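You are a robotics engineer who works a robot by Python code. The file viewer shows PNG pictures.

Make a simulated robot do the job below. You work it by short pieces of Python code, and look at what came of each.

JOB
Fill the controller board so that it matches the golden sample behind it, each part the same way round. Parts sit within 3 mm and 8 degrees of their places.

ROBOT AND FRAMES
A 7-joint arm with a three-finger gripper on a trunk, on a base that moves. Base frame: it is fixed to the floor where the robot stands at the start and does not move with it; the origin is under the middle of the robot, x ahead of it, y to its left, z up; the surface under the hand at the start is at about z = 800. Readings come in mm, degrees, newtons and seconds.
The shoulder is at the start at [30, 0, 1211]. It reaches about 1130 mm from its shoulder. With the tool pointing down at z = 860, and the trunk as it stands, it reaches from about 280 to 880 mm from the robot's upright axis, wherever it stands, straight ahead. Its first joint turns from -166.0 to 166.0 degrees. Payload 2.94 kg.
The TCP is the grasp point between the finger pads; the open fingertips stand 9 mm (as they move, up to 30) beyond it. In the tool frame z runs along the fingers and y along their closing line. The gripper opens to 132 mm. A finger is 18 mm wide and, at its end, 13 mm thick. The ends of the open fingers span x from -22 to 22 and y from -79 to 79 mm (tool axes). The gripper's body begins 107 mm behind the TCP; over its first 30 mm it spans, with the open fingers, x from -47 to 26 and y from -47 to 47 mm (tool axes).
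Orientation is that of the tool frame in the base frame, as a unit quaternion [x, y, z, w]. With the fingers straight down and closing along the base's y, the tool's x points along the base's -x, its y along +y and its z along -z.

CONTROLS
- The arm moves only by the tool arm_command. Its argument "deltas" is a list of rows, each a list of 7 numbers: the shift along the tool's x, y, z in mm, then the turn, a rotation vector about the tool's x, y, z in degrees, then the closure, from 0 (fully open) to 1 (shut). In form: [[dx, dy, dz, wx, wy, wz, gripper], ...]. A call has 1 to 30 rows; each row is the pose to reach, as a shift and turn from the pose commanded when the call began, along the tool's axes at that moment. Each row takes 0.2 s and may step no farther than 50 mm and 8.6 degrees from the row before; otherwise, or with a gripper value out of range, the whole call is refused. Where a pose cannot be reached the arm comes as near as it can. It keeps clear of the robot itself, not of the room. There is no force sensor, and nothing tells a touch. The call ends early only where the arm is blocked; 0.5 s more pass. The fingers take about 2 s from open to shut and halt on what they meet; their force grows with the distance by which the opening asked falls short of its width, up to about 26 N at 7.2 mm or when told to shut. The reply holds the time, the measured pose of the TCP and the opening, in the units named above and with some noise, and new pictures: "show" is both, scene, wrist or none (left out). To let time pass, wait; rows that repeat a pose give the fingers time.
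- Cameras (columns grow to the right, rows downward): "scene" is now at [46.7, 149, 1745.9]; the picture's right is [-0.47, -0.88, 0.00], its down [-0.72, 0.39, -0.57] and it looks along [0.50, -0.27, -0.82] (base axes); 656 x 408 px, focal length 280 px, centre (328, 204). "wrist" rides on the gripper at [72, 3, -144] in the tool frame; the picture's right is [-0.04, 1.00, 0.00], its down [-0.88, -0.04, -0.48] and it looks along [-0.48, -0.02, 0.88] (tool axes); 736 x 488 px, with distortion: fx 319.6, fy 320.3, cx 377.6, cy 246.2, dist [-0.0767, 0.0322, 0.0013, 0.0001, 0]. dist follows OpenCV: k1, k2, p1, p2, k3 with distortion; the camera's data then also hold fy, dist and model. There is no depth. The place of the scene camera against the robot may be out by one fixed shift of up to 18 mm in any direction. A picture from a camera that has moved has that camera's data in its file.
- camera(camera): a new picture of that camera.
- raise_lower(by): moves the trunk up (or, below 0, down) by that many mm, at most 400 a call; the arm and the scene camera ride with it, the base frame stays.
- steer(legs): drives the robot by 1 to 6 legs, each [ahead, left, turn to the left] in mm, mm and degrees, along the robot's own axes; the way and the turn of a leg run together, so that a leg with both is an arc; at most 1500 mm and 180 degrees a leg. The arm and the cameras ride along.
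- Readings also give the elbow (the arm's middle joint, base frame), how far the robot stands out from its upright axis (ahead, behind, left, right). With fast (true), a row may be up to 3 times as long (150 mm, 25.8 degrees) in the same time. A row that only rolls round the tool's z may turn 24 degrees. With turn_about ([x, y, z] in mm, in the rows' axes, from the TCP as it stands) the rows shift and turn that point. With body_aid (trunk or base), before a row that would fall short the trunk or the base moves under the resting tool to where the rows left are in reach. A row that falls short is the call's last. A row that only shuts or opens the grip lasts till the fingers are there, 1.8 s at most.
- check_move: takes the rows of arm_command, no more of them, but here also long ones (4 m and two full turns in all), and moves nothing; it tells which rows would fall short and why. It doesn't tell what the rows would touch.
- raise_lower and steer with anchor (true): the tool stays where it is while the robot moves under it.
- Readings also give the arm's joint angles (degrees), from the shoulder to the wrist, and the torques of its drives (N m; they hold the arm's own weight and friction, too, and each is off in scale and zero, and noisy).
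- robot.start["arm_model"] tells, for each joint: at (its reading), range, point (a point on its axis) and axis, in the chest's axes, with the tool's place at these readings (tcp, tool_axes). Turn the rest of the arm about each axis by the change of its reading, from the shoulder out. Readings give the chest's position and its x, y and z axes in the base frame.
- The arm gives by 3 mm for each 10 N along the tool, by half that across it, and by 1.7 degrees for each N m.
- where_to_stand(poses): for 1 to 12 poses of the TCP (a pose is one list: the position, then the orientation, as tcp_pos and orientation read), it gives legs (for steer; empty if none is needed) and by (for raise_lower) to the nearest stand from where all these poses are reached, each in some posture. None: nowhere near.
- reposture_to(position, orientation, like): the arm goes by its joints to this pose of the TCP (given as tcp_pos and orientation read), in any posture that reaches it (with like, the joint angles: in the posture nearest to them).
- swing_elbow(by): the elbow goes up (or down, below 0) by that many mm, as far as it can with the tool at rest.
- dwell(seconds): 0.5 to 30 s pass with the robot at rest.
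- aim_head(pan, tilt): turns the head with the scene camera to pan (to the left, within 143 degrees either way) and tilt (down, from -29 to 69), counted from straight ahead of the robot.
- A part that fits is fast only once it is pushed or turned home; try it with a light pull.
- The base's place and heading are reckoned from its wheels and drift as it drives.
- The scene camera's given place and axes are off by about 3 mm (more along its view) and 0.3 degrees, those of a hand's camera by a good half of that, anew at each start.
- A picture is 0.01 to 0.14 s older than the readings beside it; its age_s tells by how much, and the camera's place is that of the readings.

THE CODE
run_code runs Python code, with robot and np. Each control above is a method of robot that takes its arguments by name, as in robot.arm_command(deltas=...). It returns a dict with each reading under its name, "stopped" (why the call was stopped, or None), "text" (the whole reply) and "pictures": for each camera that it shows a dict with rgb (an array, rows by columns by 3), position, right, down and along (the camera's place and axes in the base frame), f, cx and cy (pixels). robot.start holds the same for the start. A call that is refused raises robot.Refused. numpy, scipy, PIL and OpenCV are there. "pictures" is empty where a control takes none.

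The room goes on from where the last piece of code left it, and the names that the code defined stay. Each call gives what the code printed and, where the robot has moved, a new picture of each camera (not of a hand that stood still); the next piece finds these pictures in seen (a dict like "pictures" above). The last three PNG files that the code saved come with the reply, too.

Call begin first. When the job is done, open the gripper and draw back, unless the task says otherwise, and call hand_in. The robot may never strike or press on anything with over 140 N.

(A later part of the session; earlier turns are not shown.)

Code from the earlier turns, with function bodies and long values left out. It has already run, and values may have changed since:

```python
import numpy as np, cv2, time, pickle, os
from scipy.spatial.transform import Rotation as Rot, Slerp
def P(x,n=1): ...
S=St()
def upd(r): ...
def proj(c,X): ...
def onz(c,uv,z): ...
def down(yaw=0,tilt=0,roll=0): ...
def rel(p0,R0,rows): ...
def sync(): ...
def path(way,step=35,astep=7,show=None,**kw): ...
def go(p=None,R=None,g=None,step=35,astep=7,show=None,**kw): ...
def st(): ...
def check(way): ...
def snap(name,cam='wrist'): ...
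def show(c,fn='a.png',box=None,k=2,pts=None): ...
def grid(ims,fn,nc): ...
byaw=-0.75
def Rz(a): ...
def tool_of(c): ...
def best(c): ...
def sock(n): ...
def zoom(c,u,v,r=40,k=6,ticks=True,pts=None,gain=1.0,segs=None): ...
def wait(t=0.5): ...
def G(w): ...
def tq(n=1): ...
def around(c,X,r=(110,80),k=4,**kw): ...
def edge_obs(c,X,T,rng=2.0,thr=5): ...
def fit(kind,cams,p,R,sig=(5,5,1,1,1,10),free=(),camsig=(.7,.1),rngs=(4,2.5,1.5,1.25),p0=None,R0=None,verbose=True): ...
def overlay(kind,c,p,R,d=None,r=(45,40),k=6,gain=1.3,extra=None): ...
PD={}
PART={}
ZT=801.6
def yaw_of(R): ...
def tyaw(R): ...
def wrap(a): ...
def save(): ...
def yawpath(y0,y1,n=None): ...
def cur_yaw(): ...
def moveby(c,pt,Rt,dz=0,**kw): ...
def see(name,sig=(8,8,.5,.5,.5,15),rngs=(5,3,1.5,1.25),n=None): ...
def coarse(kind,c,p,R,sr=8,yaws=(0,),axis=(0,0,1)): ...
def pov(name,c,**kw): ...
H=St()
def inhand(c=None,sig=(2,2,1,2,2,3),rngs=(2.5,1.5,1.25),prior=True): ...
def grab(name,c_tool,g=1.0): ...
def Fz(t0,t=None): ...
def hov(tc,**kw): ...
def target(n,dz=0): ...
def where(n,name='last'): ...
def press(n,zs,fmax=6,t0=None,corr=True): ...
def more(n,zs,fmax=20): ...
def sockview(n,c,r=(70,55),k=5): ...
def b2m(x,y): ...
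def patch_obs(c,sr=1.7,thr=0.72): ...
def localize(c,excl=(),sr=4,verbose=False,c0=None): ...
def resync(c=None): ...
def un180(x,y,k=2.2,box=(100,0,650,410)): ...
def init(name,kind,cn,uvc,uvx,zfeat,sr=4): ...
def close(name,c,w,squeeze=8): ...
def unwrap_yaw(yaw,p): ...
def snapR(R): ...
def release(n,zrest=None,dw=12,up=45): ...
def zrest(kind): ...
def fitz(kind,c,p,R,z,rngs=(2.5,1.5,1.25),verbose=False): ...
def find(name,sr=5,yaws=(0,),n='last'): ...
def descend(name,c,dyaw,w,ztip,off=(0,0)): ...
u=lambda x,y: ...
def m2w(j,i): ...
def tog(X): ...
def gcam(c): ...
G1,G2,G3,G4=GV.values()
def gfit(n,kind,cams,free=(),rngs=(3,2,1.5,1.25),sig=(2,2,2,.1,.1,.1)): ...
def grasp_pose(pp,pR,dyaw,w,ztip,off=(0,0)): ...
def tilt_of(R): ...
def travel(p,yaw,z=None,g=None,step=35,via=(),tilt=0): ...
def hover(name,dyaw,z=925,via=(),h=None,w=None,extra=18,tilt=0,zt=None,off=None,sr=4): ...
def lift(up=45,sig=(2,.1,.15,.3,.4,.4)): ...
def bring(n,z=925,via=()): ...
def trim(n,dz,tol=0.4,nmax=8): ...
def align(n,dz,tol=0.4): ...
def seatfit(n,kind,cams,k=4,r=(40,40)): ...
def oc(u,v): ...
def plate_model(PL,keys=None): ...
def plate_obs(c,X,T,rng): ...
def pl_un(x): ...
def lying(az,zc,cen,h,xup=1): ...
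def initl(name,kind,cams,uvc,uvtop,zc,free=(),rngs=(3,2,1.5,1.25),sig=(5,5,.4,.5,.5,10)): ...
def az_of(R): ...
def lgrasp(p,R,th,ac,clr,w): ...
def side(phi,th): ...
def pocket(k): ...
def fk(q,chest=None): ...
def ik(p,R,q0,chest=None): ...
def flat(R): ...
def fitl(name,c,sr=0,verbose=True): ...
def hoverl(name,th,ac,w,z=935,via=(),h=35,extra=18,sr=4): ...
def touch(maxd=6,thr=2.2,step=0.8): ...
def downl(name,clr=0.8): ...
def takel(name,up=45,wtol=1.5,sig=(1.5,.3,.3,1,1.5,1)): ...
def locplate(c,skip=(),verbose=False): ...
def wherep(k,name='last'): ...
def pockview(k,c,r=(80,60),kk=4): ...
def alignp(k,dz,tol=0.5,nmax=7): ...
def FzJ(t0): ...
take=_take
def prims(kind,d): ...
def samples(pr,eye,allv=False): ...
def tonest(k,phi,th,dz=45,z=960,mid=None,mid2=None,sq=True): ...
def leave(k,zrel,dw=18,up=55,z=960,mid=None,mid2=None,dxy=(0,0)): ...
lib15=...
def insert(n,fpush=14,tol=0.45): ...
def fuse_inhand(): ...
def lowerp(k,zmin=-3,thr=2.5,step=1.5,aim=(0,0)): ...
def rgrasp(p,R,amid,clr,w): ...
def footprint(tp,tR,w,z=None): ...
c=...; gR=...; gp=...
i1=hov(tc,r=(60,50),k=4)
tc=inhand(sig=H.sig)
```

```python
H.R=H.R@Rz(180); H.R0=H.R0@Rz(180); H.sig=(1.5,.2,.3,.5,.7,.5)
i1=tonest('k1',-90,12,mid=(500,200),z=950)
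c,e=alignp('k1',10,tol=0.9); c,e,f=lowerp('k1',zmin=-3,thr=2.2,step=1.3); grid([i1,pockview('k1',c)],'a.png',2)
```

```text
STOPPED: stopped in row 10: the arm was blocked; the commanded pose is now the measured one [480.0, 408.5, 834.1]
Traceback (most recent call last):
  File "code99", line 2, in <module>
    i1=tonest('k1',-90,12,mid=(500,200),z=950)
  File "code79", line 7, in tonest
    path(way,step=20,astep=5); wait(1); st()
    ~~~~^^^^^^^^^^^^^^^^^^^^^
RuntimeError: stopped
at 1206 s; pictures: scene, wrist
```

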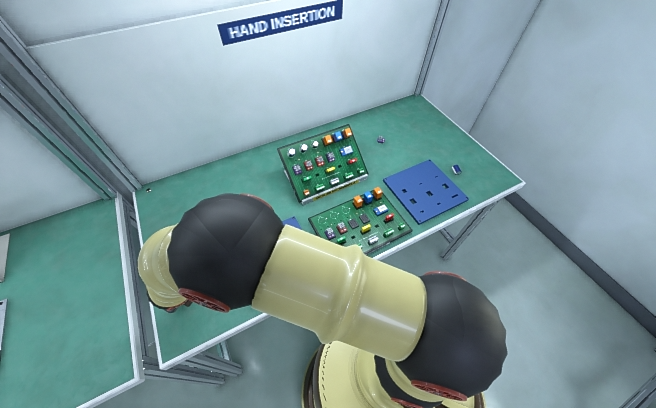

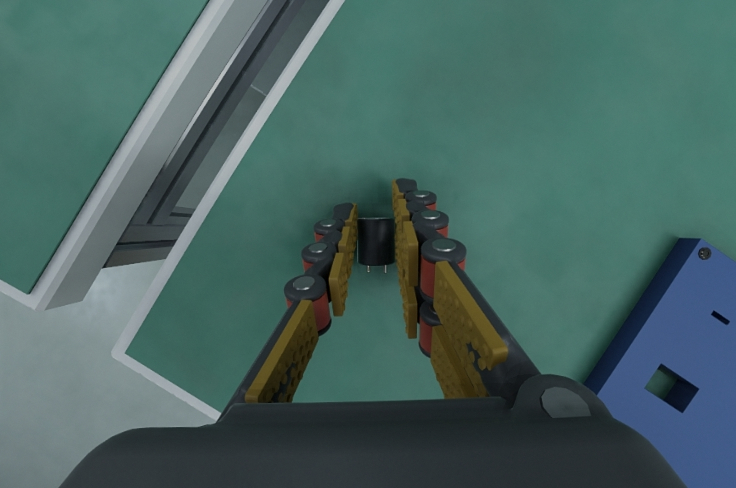

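```python
print(S.r['text']); print({k:v for k,v in S.r.items() if k not in('text','pictures')}.keys()); print(tyaw(S.R),np.degrees(np.arcsin(S.R[2,0])),P(S.R,3))
print(P(S.p+S.R@[-23,0,28.6]),P(S.p+S.R@[21,0,28.6]))
c=snap('mis'); zoom(c,376,235,(60,60),6,gain=1.5).save('a.png')
```

```text
t: 1205.5
tcp_pos: [480.0, 408.5, 834.1]
orientation: [0.93, 0.295, 0.216, -0.041]
gripper_width: 21.5
joint angles: [-45.3, 6.7, 57.7, 84.8, -48.7, 9.3, -123.0]
joint torques: [0.9, -21.31, -22.19, -8.49, 0.11, -0.55, -0.06]
elbow: [202.7, 174.1, 1415.1]
joints allow a turn about the tool's z of: [320.0, -130.0]
trunk travel left (down, up): [-197.0, 343.0]
robot x, y, heading: [-2.7, -1.6, -0.0]
stands out: [519.0, 270.0, 438.0, 270.0]
chest position: [3.6, 4.7, 1131.1]
chest axes: [[1.0, 0.0, -0.0027], [0.0, 1.0, -0.0034], [0.0027, 0.0034, 1.0]]
head pan, tilt: [-28.2, 55.2]
stopped in row 10: the arm was blocked; the commanded pose is now the measured one
dict_keys(['stopped', 't', 'tcp_pos', 'orientation', 'gripper_width', 'joint angles', 'joint torques', 'elbow', "joints allow a turn about the tool's z of", 'trunk travel left (down, up)', 'robot x, y, heading', 'stands out', 'chest position', 'chest axes', 'head pan, tilt', 'stopped in row 10'])
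-145.4582683766532 25.203744863517144 [[0.733, 0.566, 0.377], [0.531, -0.823, 0.204], [0.426, 0.051, -0.903]]
[473.9, 402.1, 798.5] [506.2, 425.5, 817.2]
at 1206 s; pictures: a.png
```

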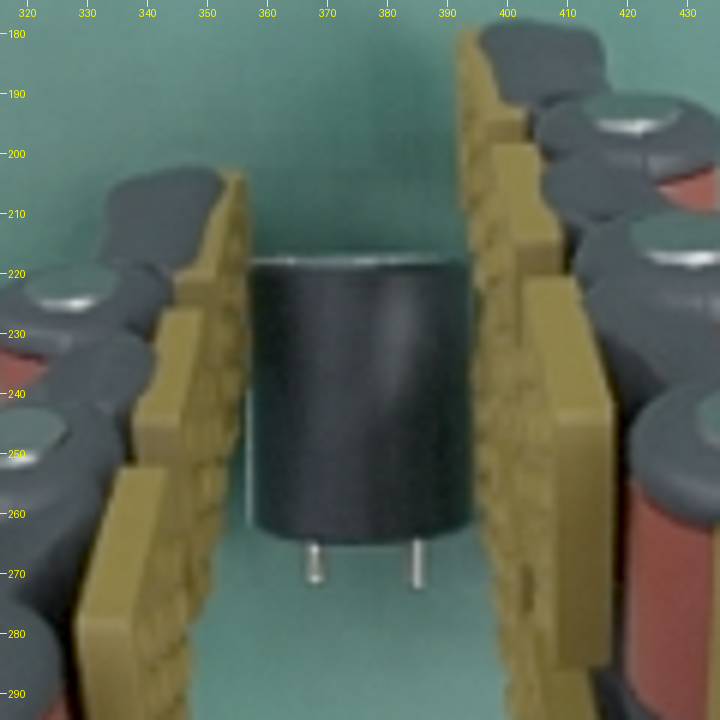

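```python
lib16=r'''
def run_rows(rows,show=None,tol=9,**kw):
    r=None
    while rows:
        ch=[]
        for x in rows[:30]:
            if ch and np.degrees(Rot.from_matrix(S.cR.T@x[1]).magnitude())>170: break
            ch.append(x)
        rows=rows[len(ch):]
        d=[[float(a) for a in row] for row in rel(S.cp,S.cR,ch)]
        if len(d)>2 and max(np.abs(np.array(d)[:,:3]).max()/15,np.abs(np.array(d)[:,3:6]).max()/3)>1:
            tx=robot.check_move(deltas=d)['text']
            if 'every row' not in tx: raise RuntimeError('not moved: '+tx)
        r=upd(robot.arm_command(deltas=d,**kw))
        S.cp,S.cR,S.g=ch[-1][0].copy(),ch[-1][1].copy(),ch[-1][2]
        dp=np.linalg.norm(S.p-S.cp); da=np.degrees(Rot.from_matrix(S.R@S.cR.T).magnitude())
        odd=[l for l in r['text'].split('\n') if 'short' in l or 'stopp' in l]
        if r['stopped'] or odd or dp>tol+(6 if len(d)==1 else 0) or da>3:
            print('OFF:',r['stopped'],odd,P(S.p),round(dp,1),round(da,1)); sync(); raise RuntimeError('pose not reached')
    return r
'''
open('lib16.py','w').write(lib16); exec(lib16)
sync(); print(S.g); t0=tq(2)
for i in range(3):
    go(S.cp+[0,0,1.5]); wait(0.5); print(P(S.p),P(tq(1),1))
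c=best(snap('last')); print(P(tool_of(c)[0]))
```

```text
0.8954545454545455
[481.3, 407.4, 834.3] [0.7, -23.7, -19.9, -7.9, -0.2, -0.0, 0.1]
[480.1, 408.2, 836.4] [0.1, -26.1, -22.0, -9.6, -0.2, -0.5, 0.1]
[478.5, 407.3, 837.8] [0.3, -25.8, -21.8, -9.5, -0.3, -0.5, 0.1]
[479.3, 406.9, 837.3]
at 1209 s; pictures: scene, wrist
```

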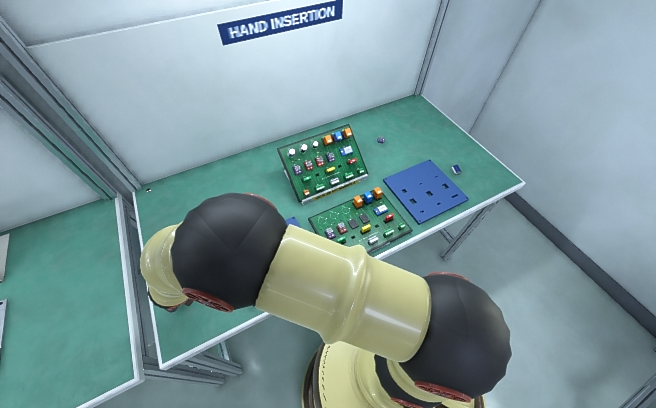

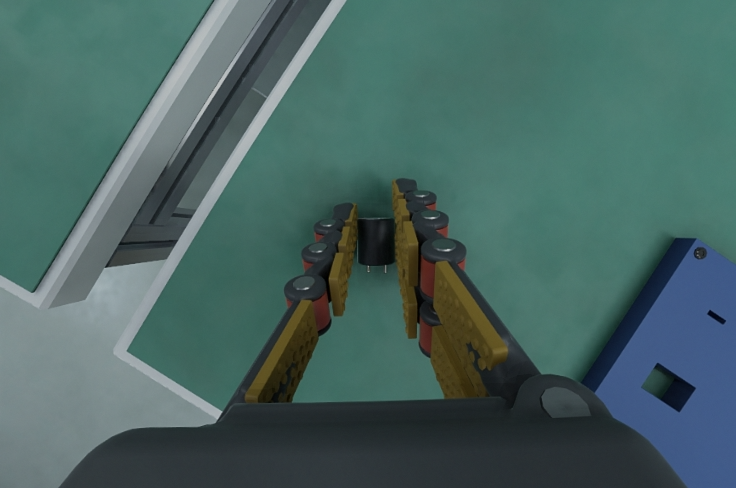

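```python
go(S.cp+[0,0,20],step=8)
p0=S.cp.copy(); path([(p0+np.array([10,-40,0])*s,down(214.5-100*s,25)) for s in (.25,.5,.75,1)],step=15,astep=4); wait(1); st()
go(S.cp-[0,0,14],step=5); wait(0.8); zc=touch(12); print(zc)
```

```text
t 1217.5 p [490.8, 366.0, 857.1] err ([0.8, -2.5, -1.5], [0.39, 0.48, 0.27]) w 21.5 q [-48.0, 18.0, 55.0, 61.0, -26.0, 59.0, -50.0] elb [225.0, 220.3, 1363.1]
  touch [1.0, -0.9, 0.4, 0.1, 0.9, 0.4, 0.1, 0.5, 0.0, 0.2, 0.4, 2.7]
836.1225571991353
at 1231 s; pictures: scene, wrist
```

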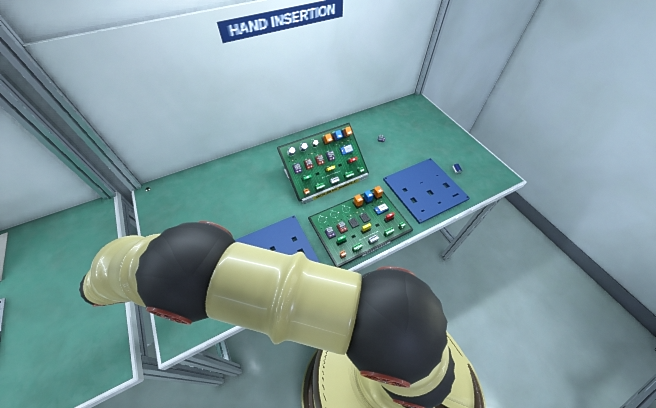

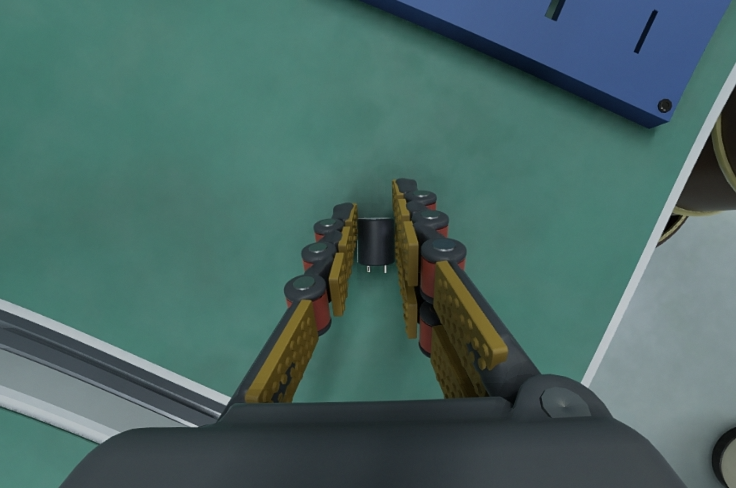

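```python
go(np.r_[S.cp[:2],zc+0.6]); w=S.w; run_rows([(S.cp,S.cR,G(x)) for x in (w-4,w-1,w+1,w+3,w+6,w+10)]); wait(1.5)
c=best(snap('last')); p,R=lying(-65.5,ZT+10.9,onz(c,(376,241),ZT+10.9)[0],25.7); PART['Ck']=('Ck',p,R); fitl('Ck',c,3); i0=pov('Ck',c,r=(60,50),k=4)
go(g=G(38)); go(S.cp+[0,0,35],step=8); wait(1); fitl('Ck',best(snap('last')),3)
i1=hoverl('Ck',12,1.2,21.8,z=885,h=32); i2=downl('Ck',clr=0.6); grid([i0,i1,i2],'a.png',3)
```

```text
Ck [483.6, 380.51, 812.49] az -65.81
  Ck [483.77, 380.94, 812.5] az -66.19
t 1241.1 p [495.6, 351.2, 864.6] err ([0.2, -2.4, -1.4], [0.46, 0.3, 0.0]) w 39.4 q [-31.0, 8.0, 58.0, 70.0, 18.0, 43.0, -96.0] elb [247.4, 131.6, 1402.2]
  Ck [484.31, 379.62, 812.49] az -66.11
  Ck [484.86, 378.96, 812.48] az -67.15
  off [-0.4, -0.56, 0.85] -0.94
  Ck [483.32, 379.94, 812.48] az -66.92
  off [-0.12, 0.03, -0.96] 0.03
  Ck [484.23, 379.83, 812.48] az -67.0
  off [-0.08, 1.04, -0.24] 0.01
  touch [0.3, -0.1, -0.4, 0.0, 2.8]
  table felt 2.84 below; expected 2.97
  Ck [484.62, 380.32, 812.48] az -66.62
at 1252 s; pictures: scene, wrist, a.png
```

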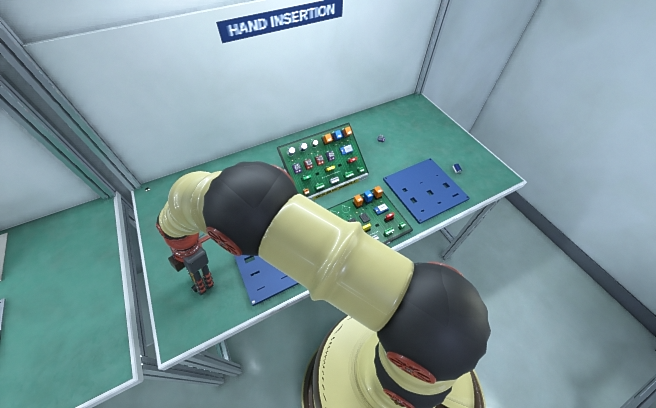

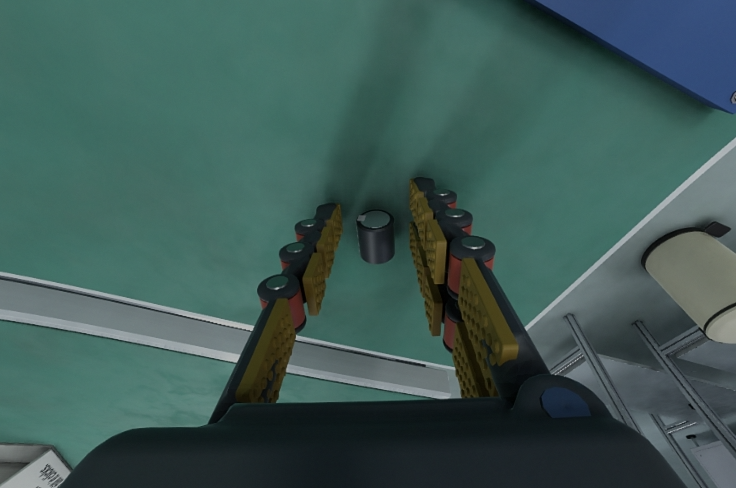

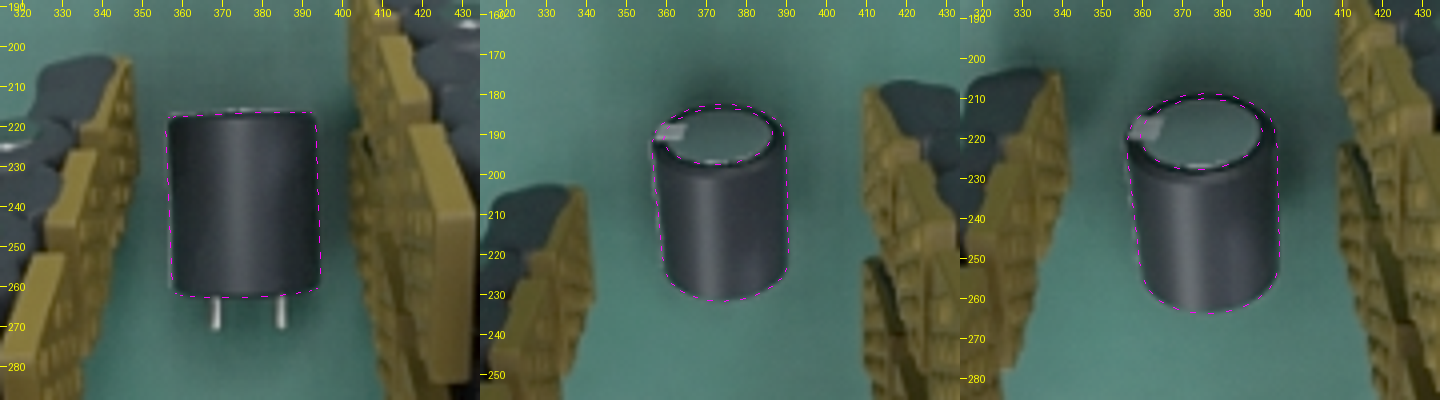

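```python
i0=takel('Ck',up=50,sig=(1.5,.2,.3,.5,.7,.5)); H.R=H.R@Rz(180); H.R0=H.R0@Rz(180)
i1=tonest('k1',-90,12,mid=(500,200),z=950)
c,e=alignp('k1',10,tol=0.9); grid([i0,pockview('k1',c)],'a.png',2)
```

```text
width 21.7 expected in hand [-25.31, -0.41, 28.76]
Ck p [-26.28, -0.5, 29.09] rpy [179.41, 78.97, 179.25] n 56 inl 0.84 
  w 21.7
t 1265.7 p [500.1, 136.3, 886.7] err ([-0.8, -5.0, -4.3], [0.57, 0.37, -0.13]) w 21.7 q [-40.0, 37.0, 49.0, 61.0, -48.0, 100.0, -24.0] elb [308.7, 233.3, 1274.0]
Ck p [-26.21, -0.52, 29.08] rpy [-179.13, -79.16, -0.77] n 55 inl 0.84 
[0.89, -6.3, 41.47] [0.8, 0.3, -0.3] (79, 84)
  at [0.86, -6.31, 41.48] [0.8, 0.2, -0.3] (79, 85)
  at [-0.12, 0.95, 10.39] [-0.1, 0.2, 0.1] (113, 117)
  at [-0.06, 0.12, 10.65] [-0.1, 0.2, 0.1] (111, 116)
at 1269 s; pictures: scene, wrist, a.png
```

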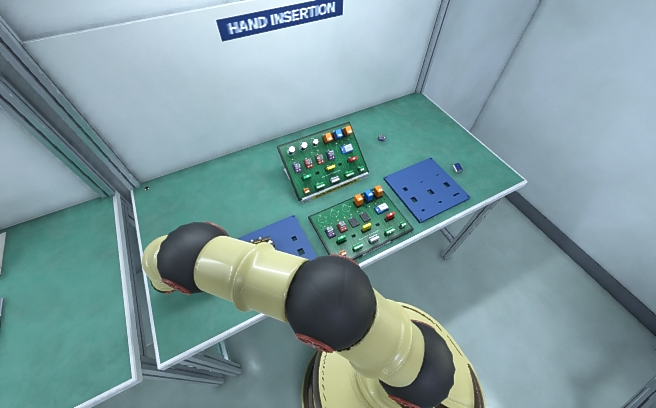

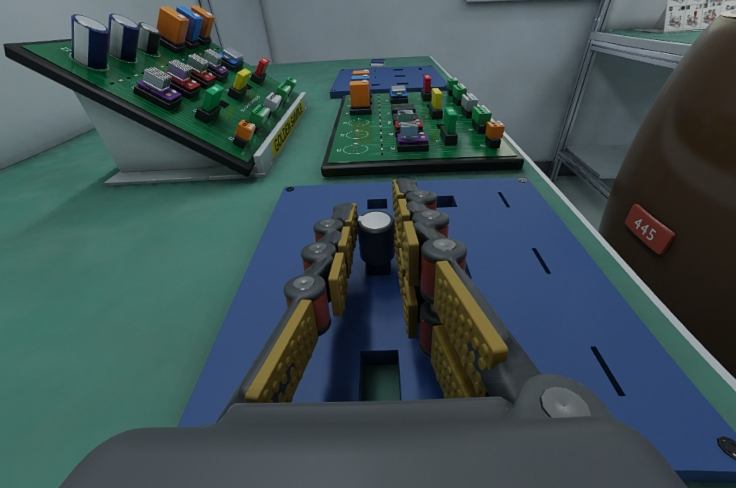

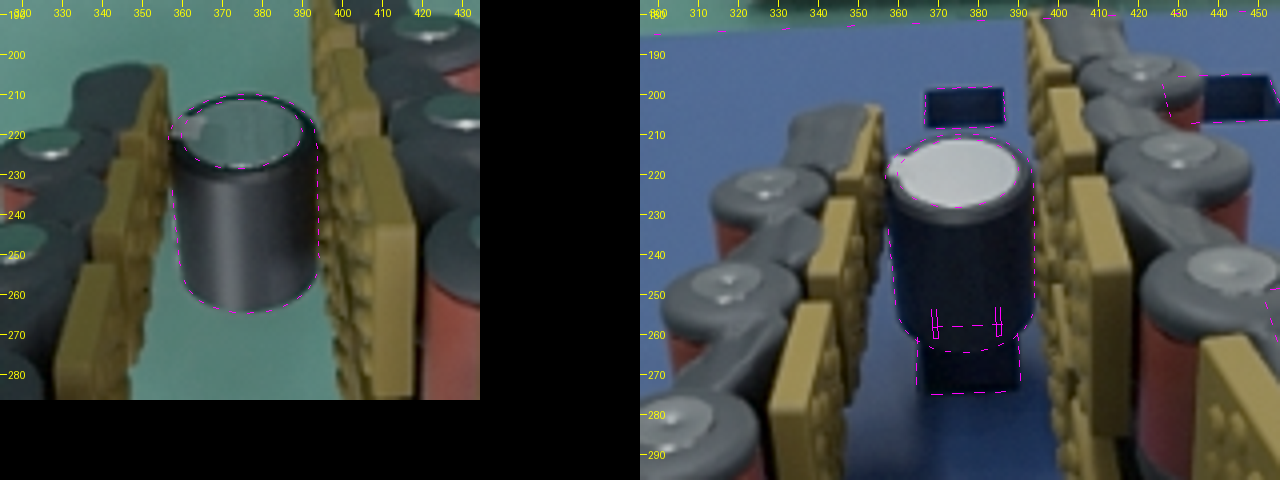

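```python
c,e,f=lowerp('k1',zmin=-3,thr=2.2,step=1.3)
assert e[2]<2.5
i1=leave('k1',e[2]+0.2,mid=(500,200),z=950,up=50)
kind,p,R=PART['Ck']; print(P(R,2))
CAMF=locplate; i2=hover('Ck',-90,z=930,w=21.7,zt=8,h=30,extra=18); grid([i1,i2],'a.png',2)
```

```text
6.8:[0.4, 0.1, 7.0] F0.1 | 5.5:[-0.0, 0.7, 5.3] F0.4 | 4.2:[-0.0, -0.2, 4.6] F-0.2 | 2.9:[-0.3, 0.4, 3.9] F0.3 | 1.6:[0.2, 0.5, 2.1] F0.3 | 0.3:[-0.0, 0.3, 0.4] F0.5 | -1.0:[0.1, 0.5, 0.1] F4.0
Ck p [501.4, 118.14, 814.51] rpy [-0.07, 1.37, -90.59] n 60 inl 0.85 
t 1287.8 p [500.3, 195.8, 946.3] err ([0.3, -4.2, -3.7], [0.32, -0.16, 0.17]) w 40.1 q [-22.0, -5.0, 51.0, 86.0, 0.0, 47.0, -67.0] elb [187.2, 64.1, 1463.8]
[[-0.01, 1.0, 0.0], [-1.0, -0.01, -0.02], [-0.02, -0.0, 1.0]]
Traceback (most recent call last):
  File "code105", line 5, in <module>
    CAMF=locplate; i2=hover('Ck',-90,z=930,w=21.7,zt=8,h=30,extra=18); grid([i1,i2],'a.png',2)
                      ~~~~~^^^^^^^^^^^^^^^^^^^^^^^^^^^^^^^^^^^^^^^^^^
AssertionError: ('J7', np.float64(-166.2368057595))
at 1288 s; pictures: scene, wrist
```

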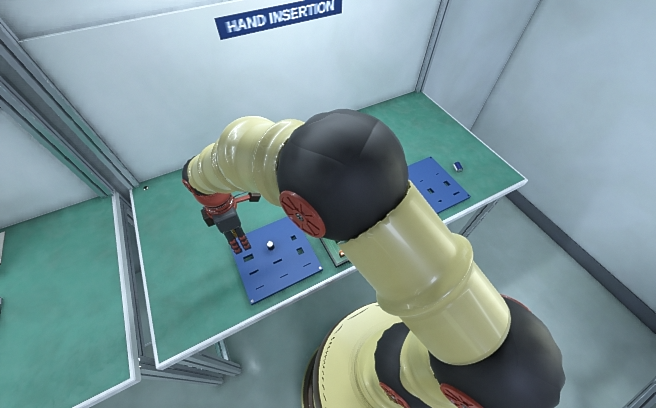

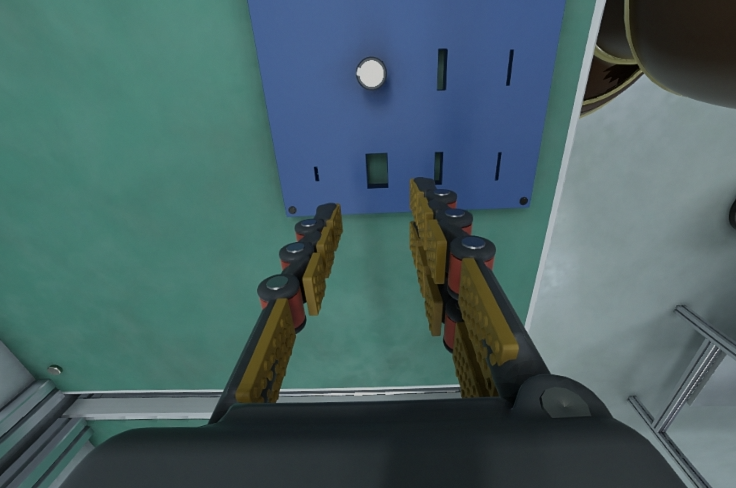

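```python
CAMF=locplate; i2=hover('Ck',-105,z=930,w=21.7,zt=8,h=30,extra=18); u,v=proj(H.c,PART['Ck'][1]+[0,0,13])[0]
grid([zoom(H.c,u,v,(35,35),9,gain=1.4),around(G2,sock('C3')+[0,0,13],(35,35),9,gain=1.4)],'a.png',2)
```

```text
t 1292.6 p [502.6, 114.3, 877.5] err ([0.5, -3.0, -3.5], [0.5, 0.28, -0.39]) w 40.1 q [-13.0, -4.0, 55.0, 89.0, 1.0, 40.0, -152.0] elb [210.9, 42.0, 1442.1]
Ck p [501.37, 118.31, 814.62] rpy [0.03, -0.04, -97.14] n 60 inl 0.73
at 1293 s; pictures: scene, wrist, a.png
```

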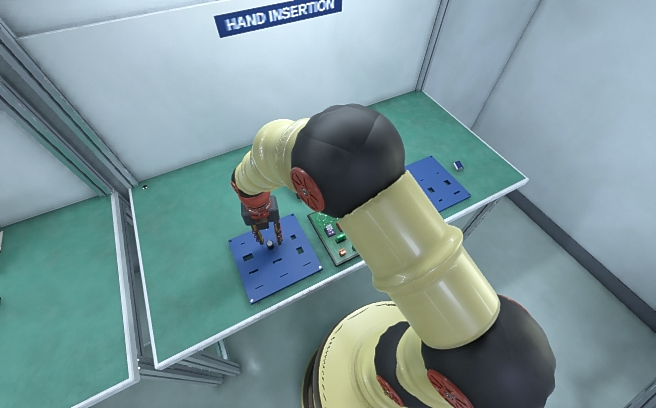

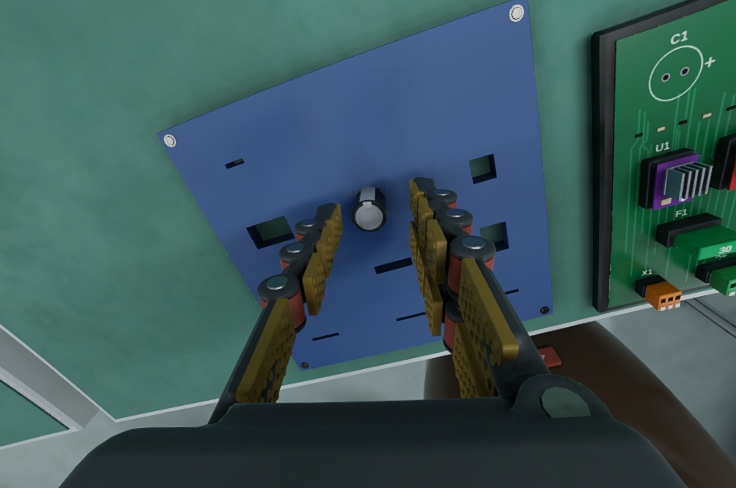

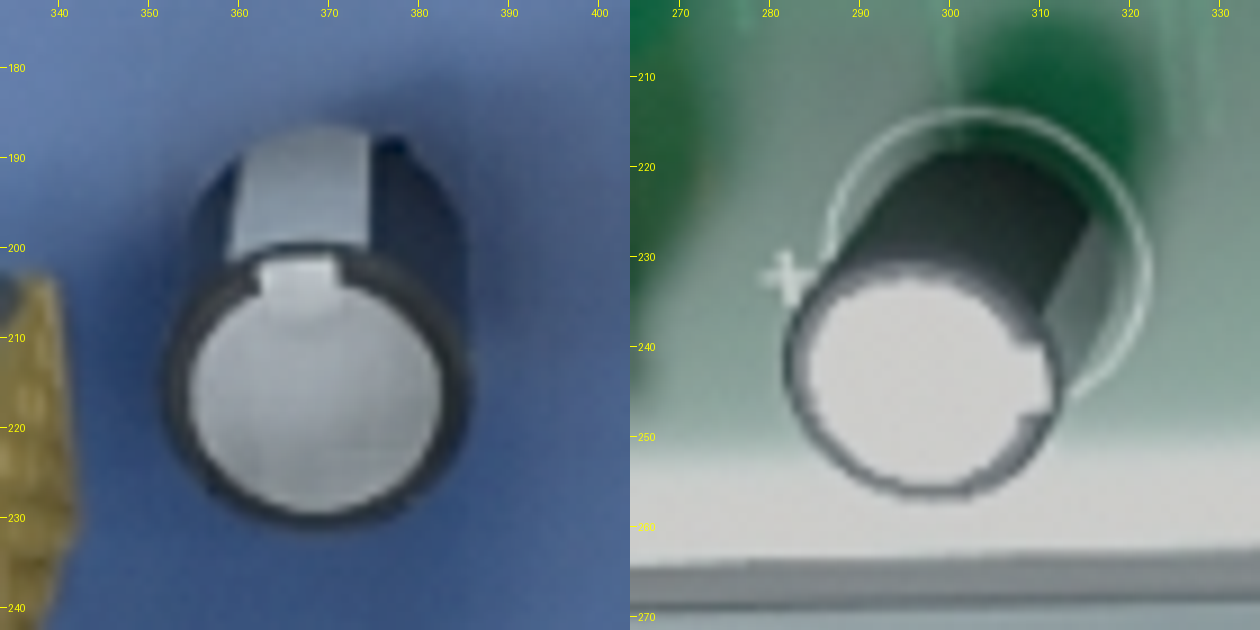

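```python
def Ln(a,b,nrm,n): return dict(k='l',a=np.array(a,float),b=np.array(b,float),nrm=np.array(nrm,float),n=n)
_prims4=prims
def prims(kind,d):
    L=_prims4(kind,d)
    if kind in('Cb','Ck'):
        r=d['r']+.1; s=np.radians(d['sa'])
        for sg in(-1,1):
            q=np.array([sg*np.sin(s),np.cos(s),0]); L.append(Ln(q*r+[0,0,2],q*r+[0,0,d['h']-3],q,8)); L.append(Ln([sg*d['mw'],d['tr']+.3,d['h']+.2],[sg*d['mw'],d['r']-.8,d['h']+.2],[0,0,1],3))
    return L
_samples2=samples
def samples(pr,eye,allv=False):
    X,T,V,I=_samples2([b for b in pr if b['k']!='l'],eye,allv); X=list(X);T=list(T);V=list(V);I=list(I)
    for k,b in enumerate(pr):
        if b['k']=='l':
            for s in np.linspace(0,1,b['n']):
                q=b['a']+s*(b['b']-b['a']); X.append(q); T.append((b['b']-b['a'])/np.linalg.norm(b['b']-b['a'])); V.append((eye-q)@b['nrm']>0.15*np.linalg.norm(eye-q)); I.append(k)
    return np.array(X),np.array(T),np.array(V),np.array(I)
PD['Ck'].update(sa=26,mw=2.7); PD['Cb'].update(sa=26,mw=2.7)
kind,p,R=PART['Ck']
p,R=coarse(kind,H.c,p,Rz(-105),1,np.arange(-20,21,2))
p,R,d,_=fit(kind,[H.c],p,R,sig=(3,3,.05,.1,.1,15),free=('sa','mw','tr'),rngs=(2,1.5,1.25)); PD['Ck']=d; PART['Ck']=(kind,p,R)
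i0=pov('Ck',H.c,r=(35,35),k=6)
p2,R2,d2,cs=fit('Ck',[G2,G3],sock('C3'),Rz(byaw),sig=(.3,.3,.3,.1,.1,10),camsig=(.15,.03),rngs=(2,1.5,1.25))
grid([i0,overlay('Ck',cs[0],p2,R2,r=(35,35),k=6)],'a.png',2)
```

```text
Ck p [501.36, 118.39, 814.62] rpy [0.04, 0.02, -101.56] n 82 inl 0.78 {'sa': 26.09, 'mw': 2.58, 'tr': 8.53}
Ck p [520.14, -171.76, 817.61] rpy [0.02, 0.02, -1.67] n 147 inl 0.9
at 1293 s; pictures: a.png
```

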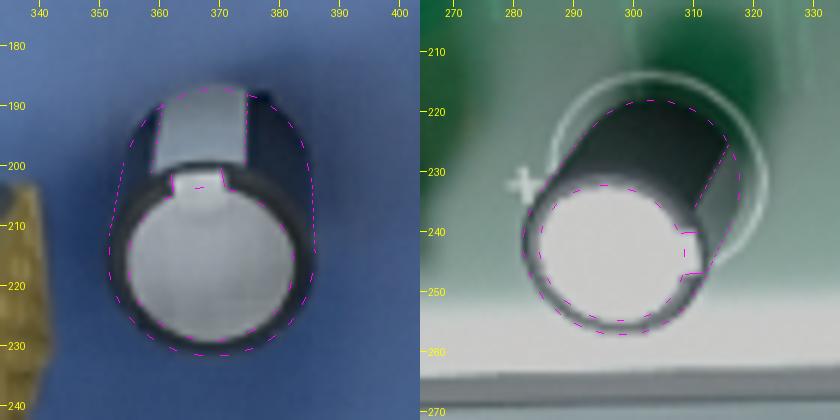

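```python
H.gr=(-90,21,8,(0,0))
i1=take('Ck',sig=(2,.6,.15,.3,.4,5)); CAMF=best; i2=bring('C3',z=935,via=[(480,-100)]); grid([i1,i2],'a.png',2)
```

```text
off in tool [-0.54, 0.62, 0.29] yaw -0.61
  width 20.9 expected in hand [-1.49, 0.21, 36.74]
Ck p [-1.47, -0.25, 36.65] rpy [-179.36, -0.26, 91.18] n 77 inl 0.86 
  w 20.9
t 1309.9 p [521.6, -173.4, 878.3] err ([1.3, -3.3, -5.7], [0.49, 0.16, -0.11]) w 20.9 q [20.0, 3.0, 49.0, 87.0, 1.0, 42.0, 69.0] elb [231.0, -70.3, 1430.6]
Ck p [-1.46, -0.26, 36.71] rpy [-179.64, -0.21, 91.28] n 78 inl 0.72 
  at [0.9, -2.62, 24.3] [0.9, 0.46, -0.27] n (147, 50)
  at [-0.49, 0.43, 8.76] [0.02, 0.03, 0.21] n (135, 47)
  trim [-0.5, 0.4, 8.8] [0.4, 0.2, 9.1] [0.0, -0.5, 8.4] [-0.3, -0.0, 8.9] [0.0, 0.0, 0.2] (136, 48)
at 1315 s; pictures: scene, wrist, a.png
```

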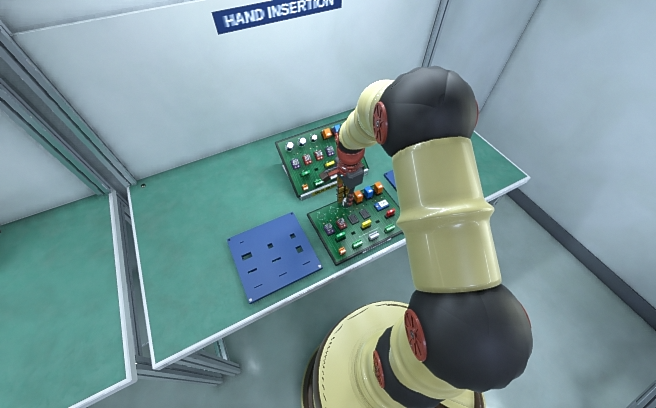

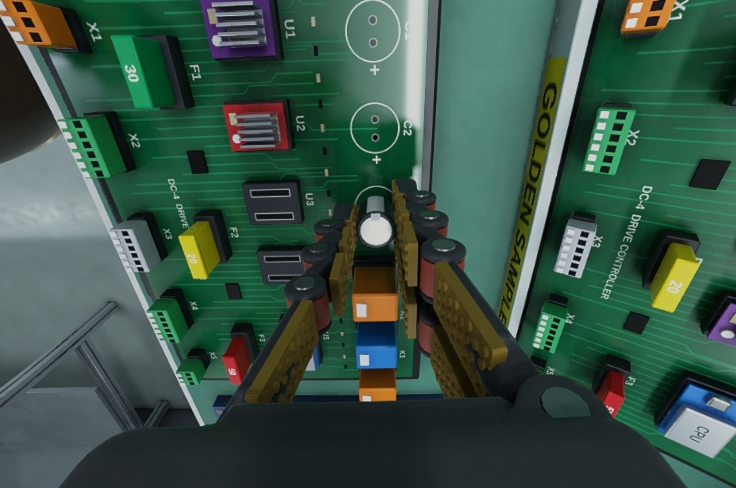

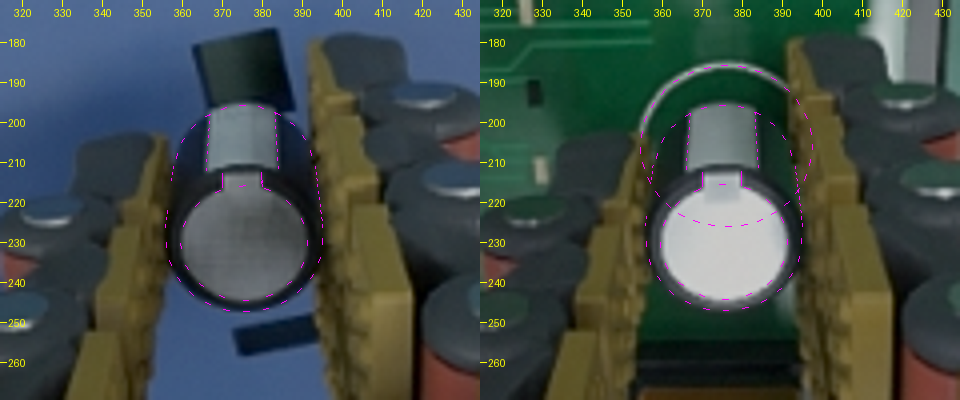

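```python
lib15=lib15.replace("if f<-3.5: break","if f<-3.5 and z>e[2]+1.5: break"); open('lib15.py','w').write(lib15); exec(lib15)
ok=insert('C3',fpush=11); tc=inhand(sig=(2,.6,2,2,2,5)); hov(tc).save('a.png')
```

```text
[0.8, 0.2, 8.0] | [0.3, 0.7, 8.9] | [-0.1, 0.0, 8.2] | 6.7:[-0.0, 0.2, 7.6] F-0.2 | 5.2:[-0.1, 0.1, 5.6] F0.2 | 3.7:[-0.1, 0.3, 4.0] F0.0 | 2.2:[-0.1, -0.1, 2.4] F-0.4 | 0.7:[-0.1, -0.2, 1.3] F0.1 | -0.8:[-0.1, -0.0, -0.4] F0.2 | -2.3:[0.0, -0.1, -0.5] F3.3 | -3.8:[0.0, -0.1, -0.6] F5.5 | -5.3:[0.0, -0.1, -0.6] F8.5 | -6.8:[0.0, -0.1, -0.6] F10.2 | -8.3:[0.0, -0.1, -0.6] F14.7 | pull -1.6:-0.58 F-0.1 | pull 0.2:-0.58 F-5.1 | pull 1.4:1.83 F-0.9 | pull 2.2:2.10 F0.1
NOT FAST
Ck p [-0.69, -0.17, 35.99] rpy [-178.01, -0.11, 90.94] n 75 inl 0.77
at 1335 s; pictures: scene, wrist, a.png
```

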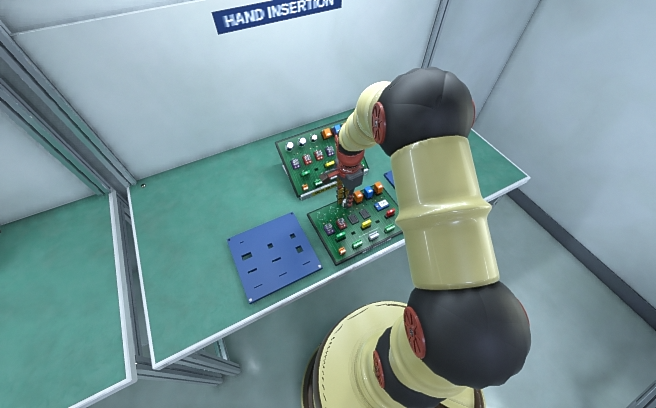

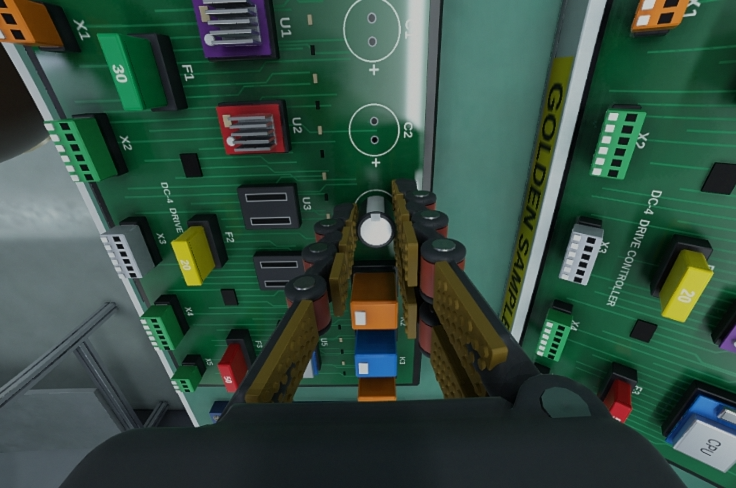

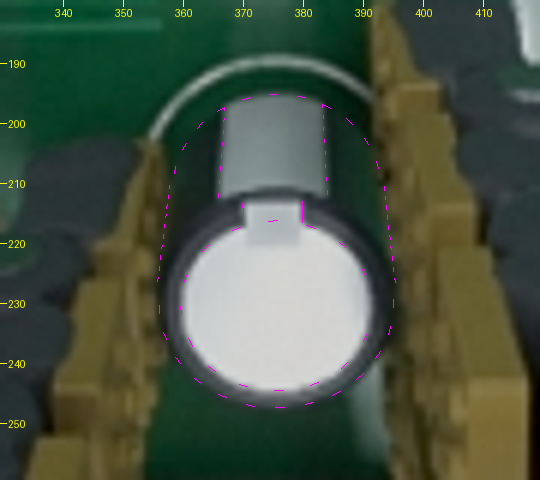

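```python
H.p=np.array([-1.2,-0.22,36.5]); H.R=H.R0.copy(); tc=inhand(sig=H.sig)
def repush(n,zs,fpush=11):
    log=[]
    for z in zs:
        go(H.base+[0,0,z]); wait(0.5); f=Fz(H.t0); c,e,a=where(n); log.append('%.1f:%s F%.1f'%(z,P(e,1),f))
        if f>fpush: break
    H.zrest=e[2]; z=e[2]-2
    for i in range(6):
        go(H.base+[0,0,z]); wait(0.5); f=Fz(H.t0); c,e2,a=where(n); log.append('pull %.1f:%.2f F%.1f'%(z,e2[2],f))
        if f<-2.0: break
        z+=0.6
    print(' | '.join(log)); return e2[2]-e[2]<0.3 and f<-2
print(repush('C3',[0.7,-0.8,-2.3,-3.8,-5.3,-6.8,-8.3]))
```

```text
Ck p [-1.77, -0.09, 36.74] rpy [-179.72, 0.03, 90.39] n 81 inl 0.74 
0.7:[0.2, -0.2, 0.9] F-0.3 | -0.8:[0.2, -0.5, -0.7] F-0.2 | -2.3:[0.2, -0.4, -1.0] F2.7 | -3.8:[0.3, -0.4, -1.0] F5.1 | -5.3:[0.4, -0.4, -1.0] F9.0 | -6.8:[0.4, -0.4, -1.0] F10.3 | -8.3:[0.4, -0.4, -1.0] F12.3 | pull -3.0:-0.99 F1.5 | pull -2.4:-0.99 F2.3 | pull -1.8:-0.99 F0.6 | pull -1.2:-0.74 F-0.8 | pull -0.6:-0.31 F-0.4 | pull -0.0:0.84 F0.0
False
at 1348 s; pictures: scene, wrist
```

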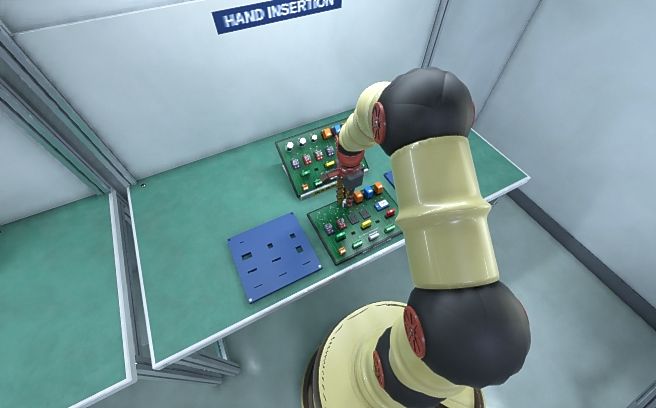

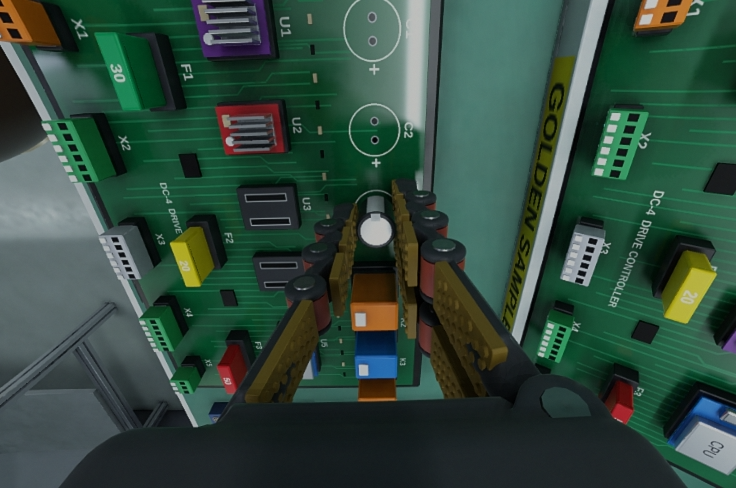

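```python
go(H.base+[0,0,6],step=2); go(H.base+[0,0,14],step=4); wait(1); tc=inhand(sig=H.sig); i0=hov(tc)
lib15=lib15.replace("def insert(n,fpush=14,tol=0.45):","def insert(n,fpush=14,tol=0.45,pull=True):").replace("    H.zrest=e[2]\n","    H.zrest=e[2]\n    if not pull: print(' | '.join(log)); return True\n"); open('lib15.py','w').write(lib15); exec(lib15)
def lightpull(n,fmax=2.0):
    z=H.zrest-2.2; log=[]
    for i in range(7):
        go(H.base+[0,0,z]); wait(0.5); f=Fz(H.t0,tq(2)); c,e2,a=where(n); log.append('pull %.1f:%.2f F%.1f'%(z,e2[2],f))
        if f<-fmax or e2[2]-H.zrest>0.4: break
        z+=0.6
    print(' | '.join(log)); ok=e2[2]-H.zrest<0.2 and f<-fmax; print('FAST' if ok else 'NOT FAST'); return ok
c=align('C3',9)
if insert('C3',fpush=14,pull=False): ok=lightpull('C3')
```

```text
Ck p [-1.59, -0.05, 36.72] rpy [-179.4, 0.14, 90.41] n 81 inl 0.73 
  at [-0.2, -0.42, 14.88] [0.25, -0.31, 1.08] n (140, 45)
  at [0.19, 0.46, 9.29] [-0.18, -0.03, 0.08] n (134, 48)
  trim [0.2, 0.5, 9.3] [-0.3, -0.2, 8.6] [-0.2, 0.0, -0.4] (133, 47)
[0.0, -0.6, 8.1] | 6.6:[0.0, -0.4, 6.4] F0.5 | 5.1:[0.1, -0.1, 4.8] F0.1 | 3.6:[0.2, 0.1, 3.8] F1.2 | 2.1:[0.2, -0.0, 1.9] F-1.3 | 0.6:[0.2, -0.0, 0.2] F-0.2 | -0.9:[0.2, -0.3, -0.6] F1.9 | -2.4:[0.2, -0.3, -0.6] F3.9 | -3.9:[0.2, -0.3, -0.6] F6.0 | -5.4:[0.2, -0.4, -0.6] F9.3 | -6.9:[0.2, -0.4, -0.7] F13.6 | -8.4:[0.2, -0.4, -0.7] F14.7
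pull -2.9:-0.66 F4.4 | pull -2.3:-0.66 F2.9 | pull -1.7:-0.66 F3.3 | pull -1.1:-0.65 F1.4 | pull -0.5:-0.65 F-1.0 | pull 0.1:-0.65 F-1.4 | pull 0.7:-0.65 F-4.0
FAST
at 1377 s; pictures: scene, wrist
```

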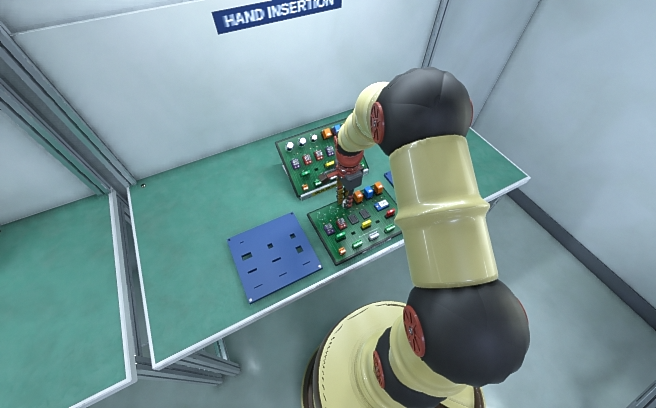

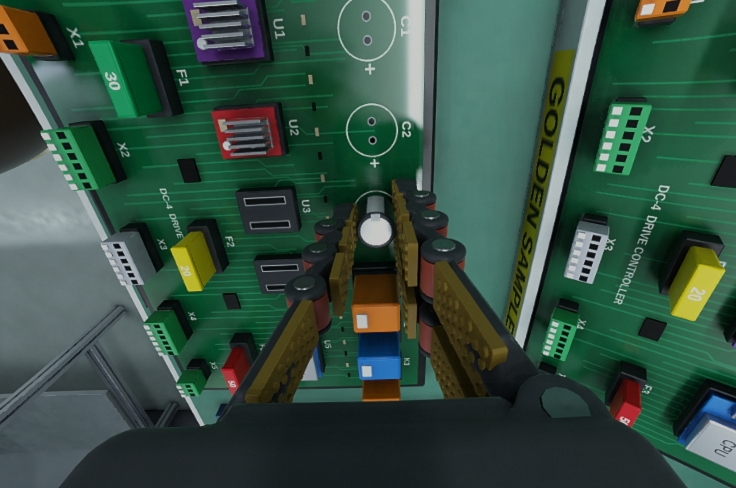

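```python
i1=release('C3',zrest=-1.6,dw=10,up=55); i1.save('a.png'); print(S.r['text'])
r=robot.aim_head(pan=-95,tilt=55); show(r['pictures']['scene'],'b.png',k=1.5)
```

```text
seated C3 [0.14, 1.06, 1.94] [0.9, 0.2, -1.0]
t: 1381.8
tcp_pos: [519.0, -169.6, 906.4]
orientation: [0.711, 0.703, -0.007, 0.004]
gripper_width: 31.1
joint angles: [18.8, 0.7, 46.8, 88.3, -1.2, 43.8, 72.7]
joint torques: [0.18, -23.07, -21.82, -11.01, -0.03, -0.05, 0.09]
elbow: [216.0, -62.9, 1442.1]
trunk travel left (down, up): [-165.0, 375.0]
robot x, y, heading: [-2.9, -1.8, -0.0]
stands out: [582.0, 270.0, 272.0, 270.0]
chest position: [5.1, -0.6, 1099.3]
chest axes: [[1.0, 0.0, -0.0039], [0.0, 1.0, 0.0003], [0.0039, -0.0003, 1.0]]
head pan, tilt: [-28.2, 55.2]
at 1384 s; pictures: scene, wrist, a.png, b.png
```

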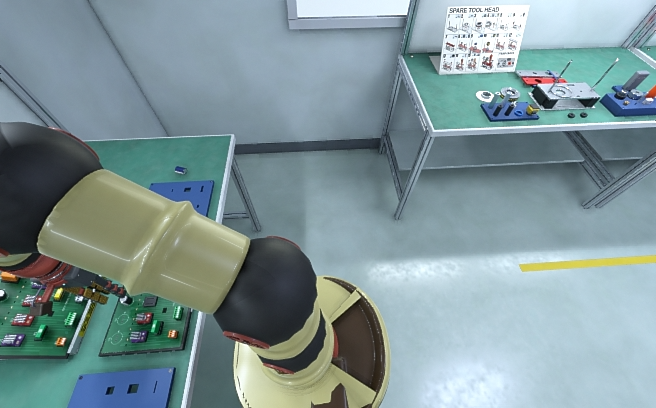

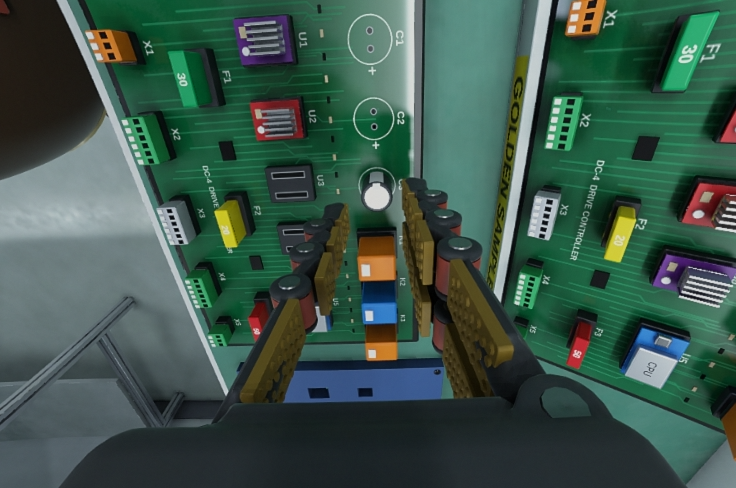

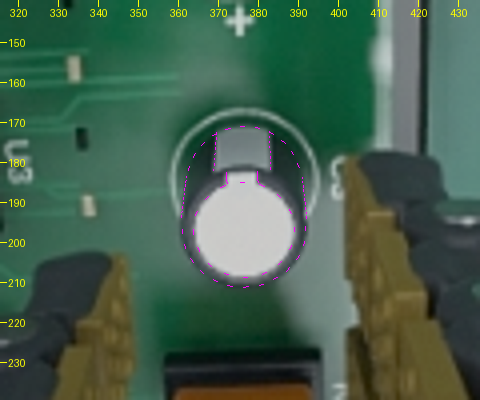

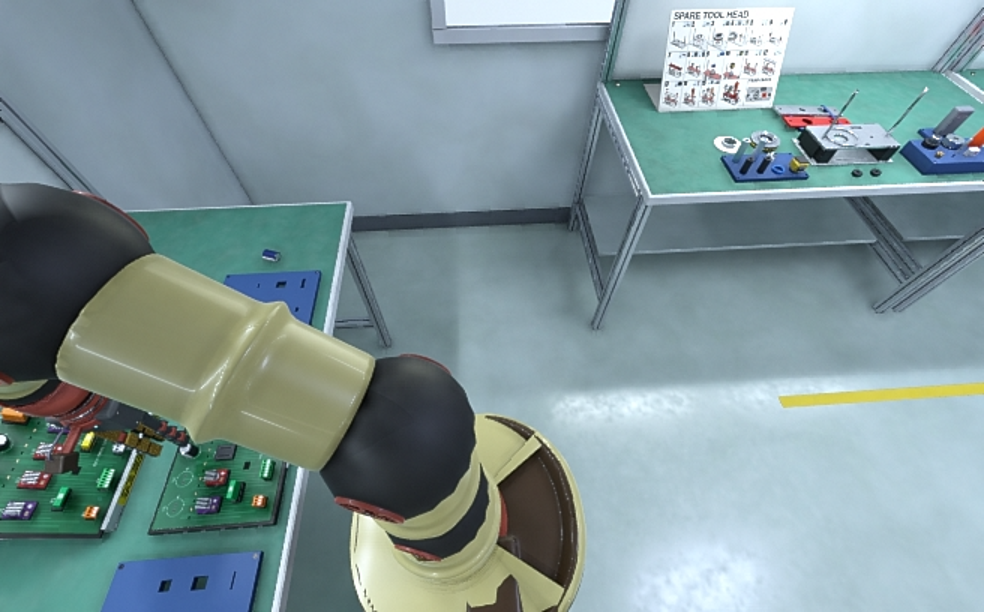

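```python
robot.aim_head(pan=-40,tilt=57)
i=hoverl('Cb1',13,1.5,24.6,z=935,via=[(480,-450)],h=38,extra=15,sr=5); i.save('a.png')
```

```text
t 1390.3 p [471.3, -668.0, 868.9] err ([0.9, -1.3, -3.5], [0.1, -0.19, 0.1]) w 40.1 q [60.0, 40.0, 30.0, 50.0, 11.0, 50.0, -46.0] elb [217.2, -320.5, 1307.1]
  Cb1 [496.27, -676.29, 813.89] az 160.44
at 1390 s; pictures: scene, wrist, a.png
```

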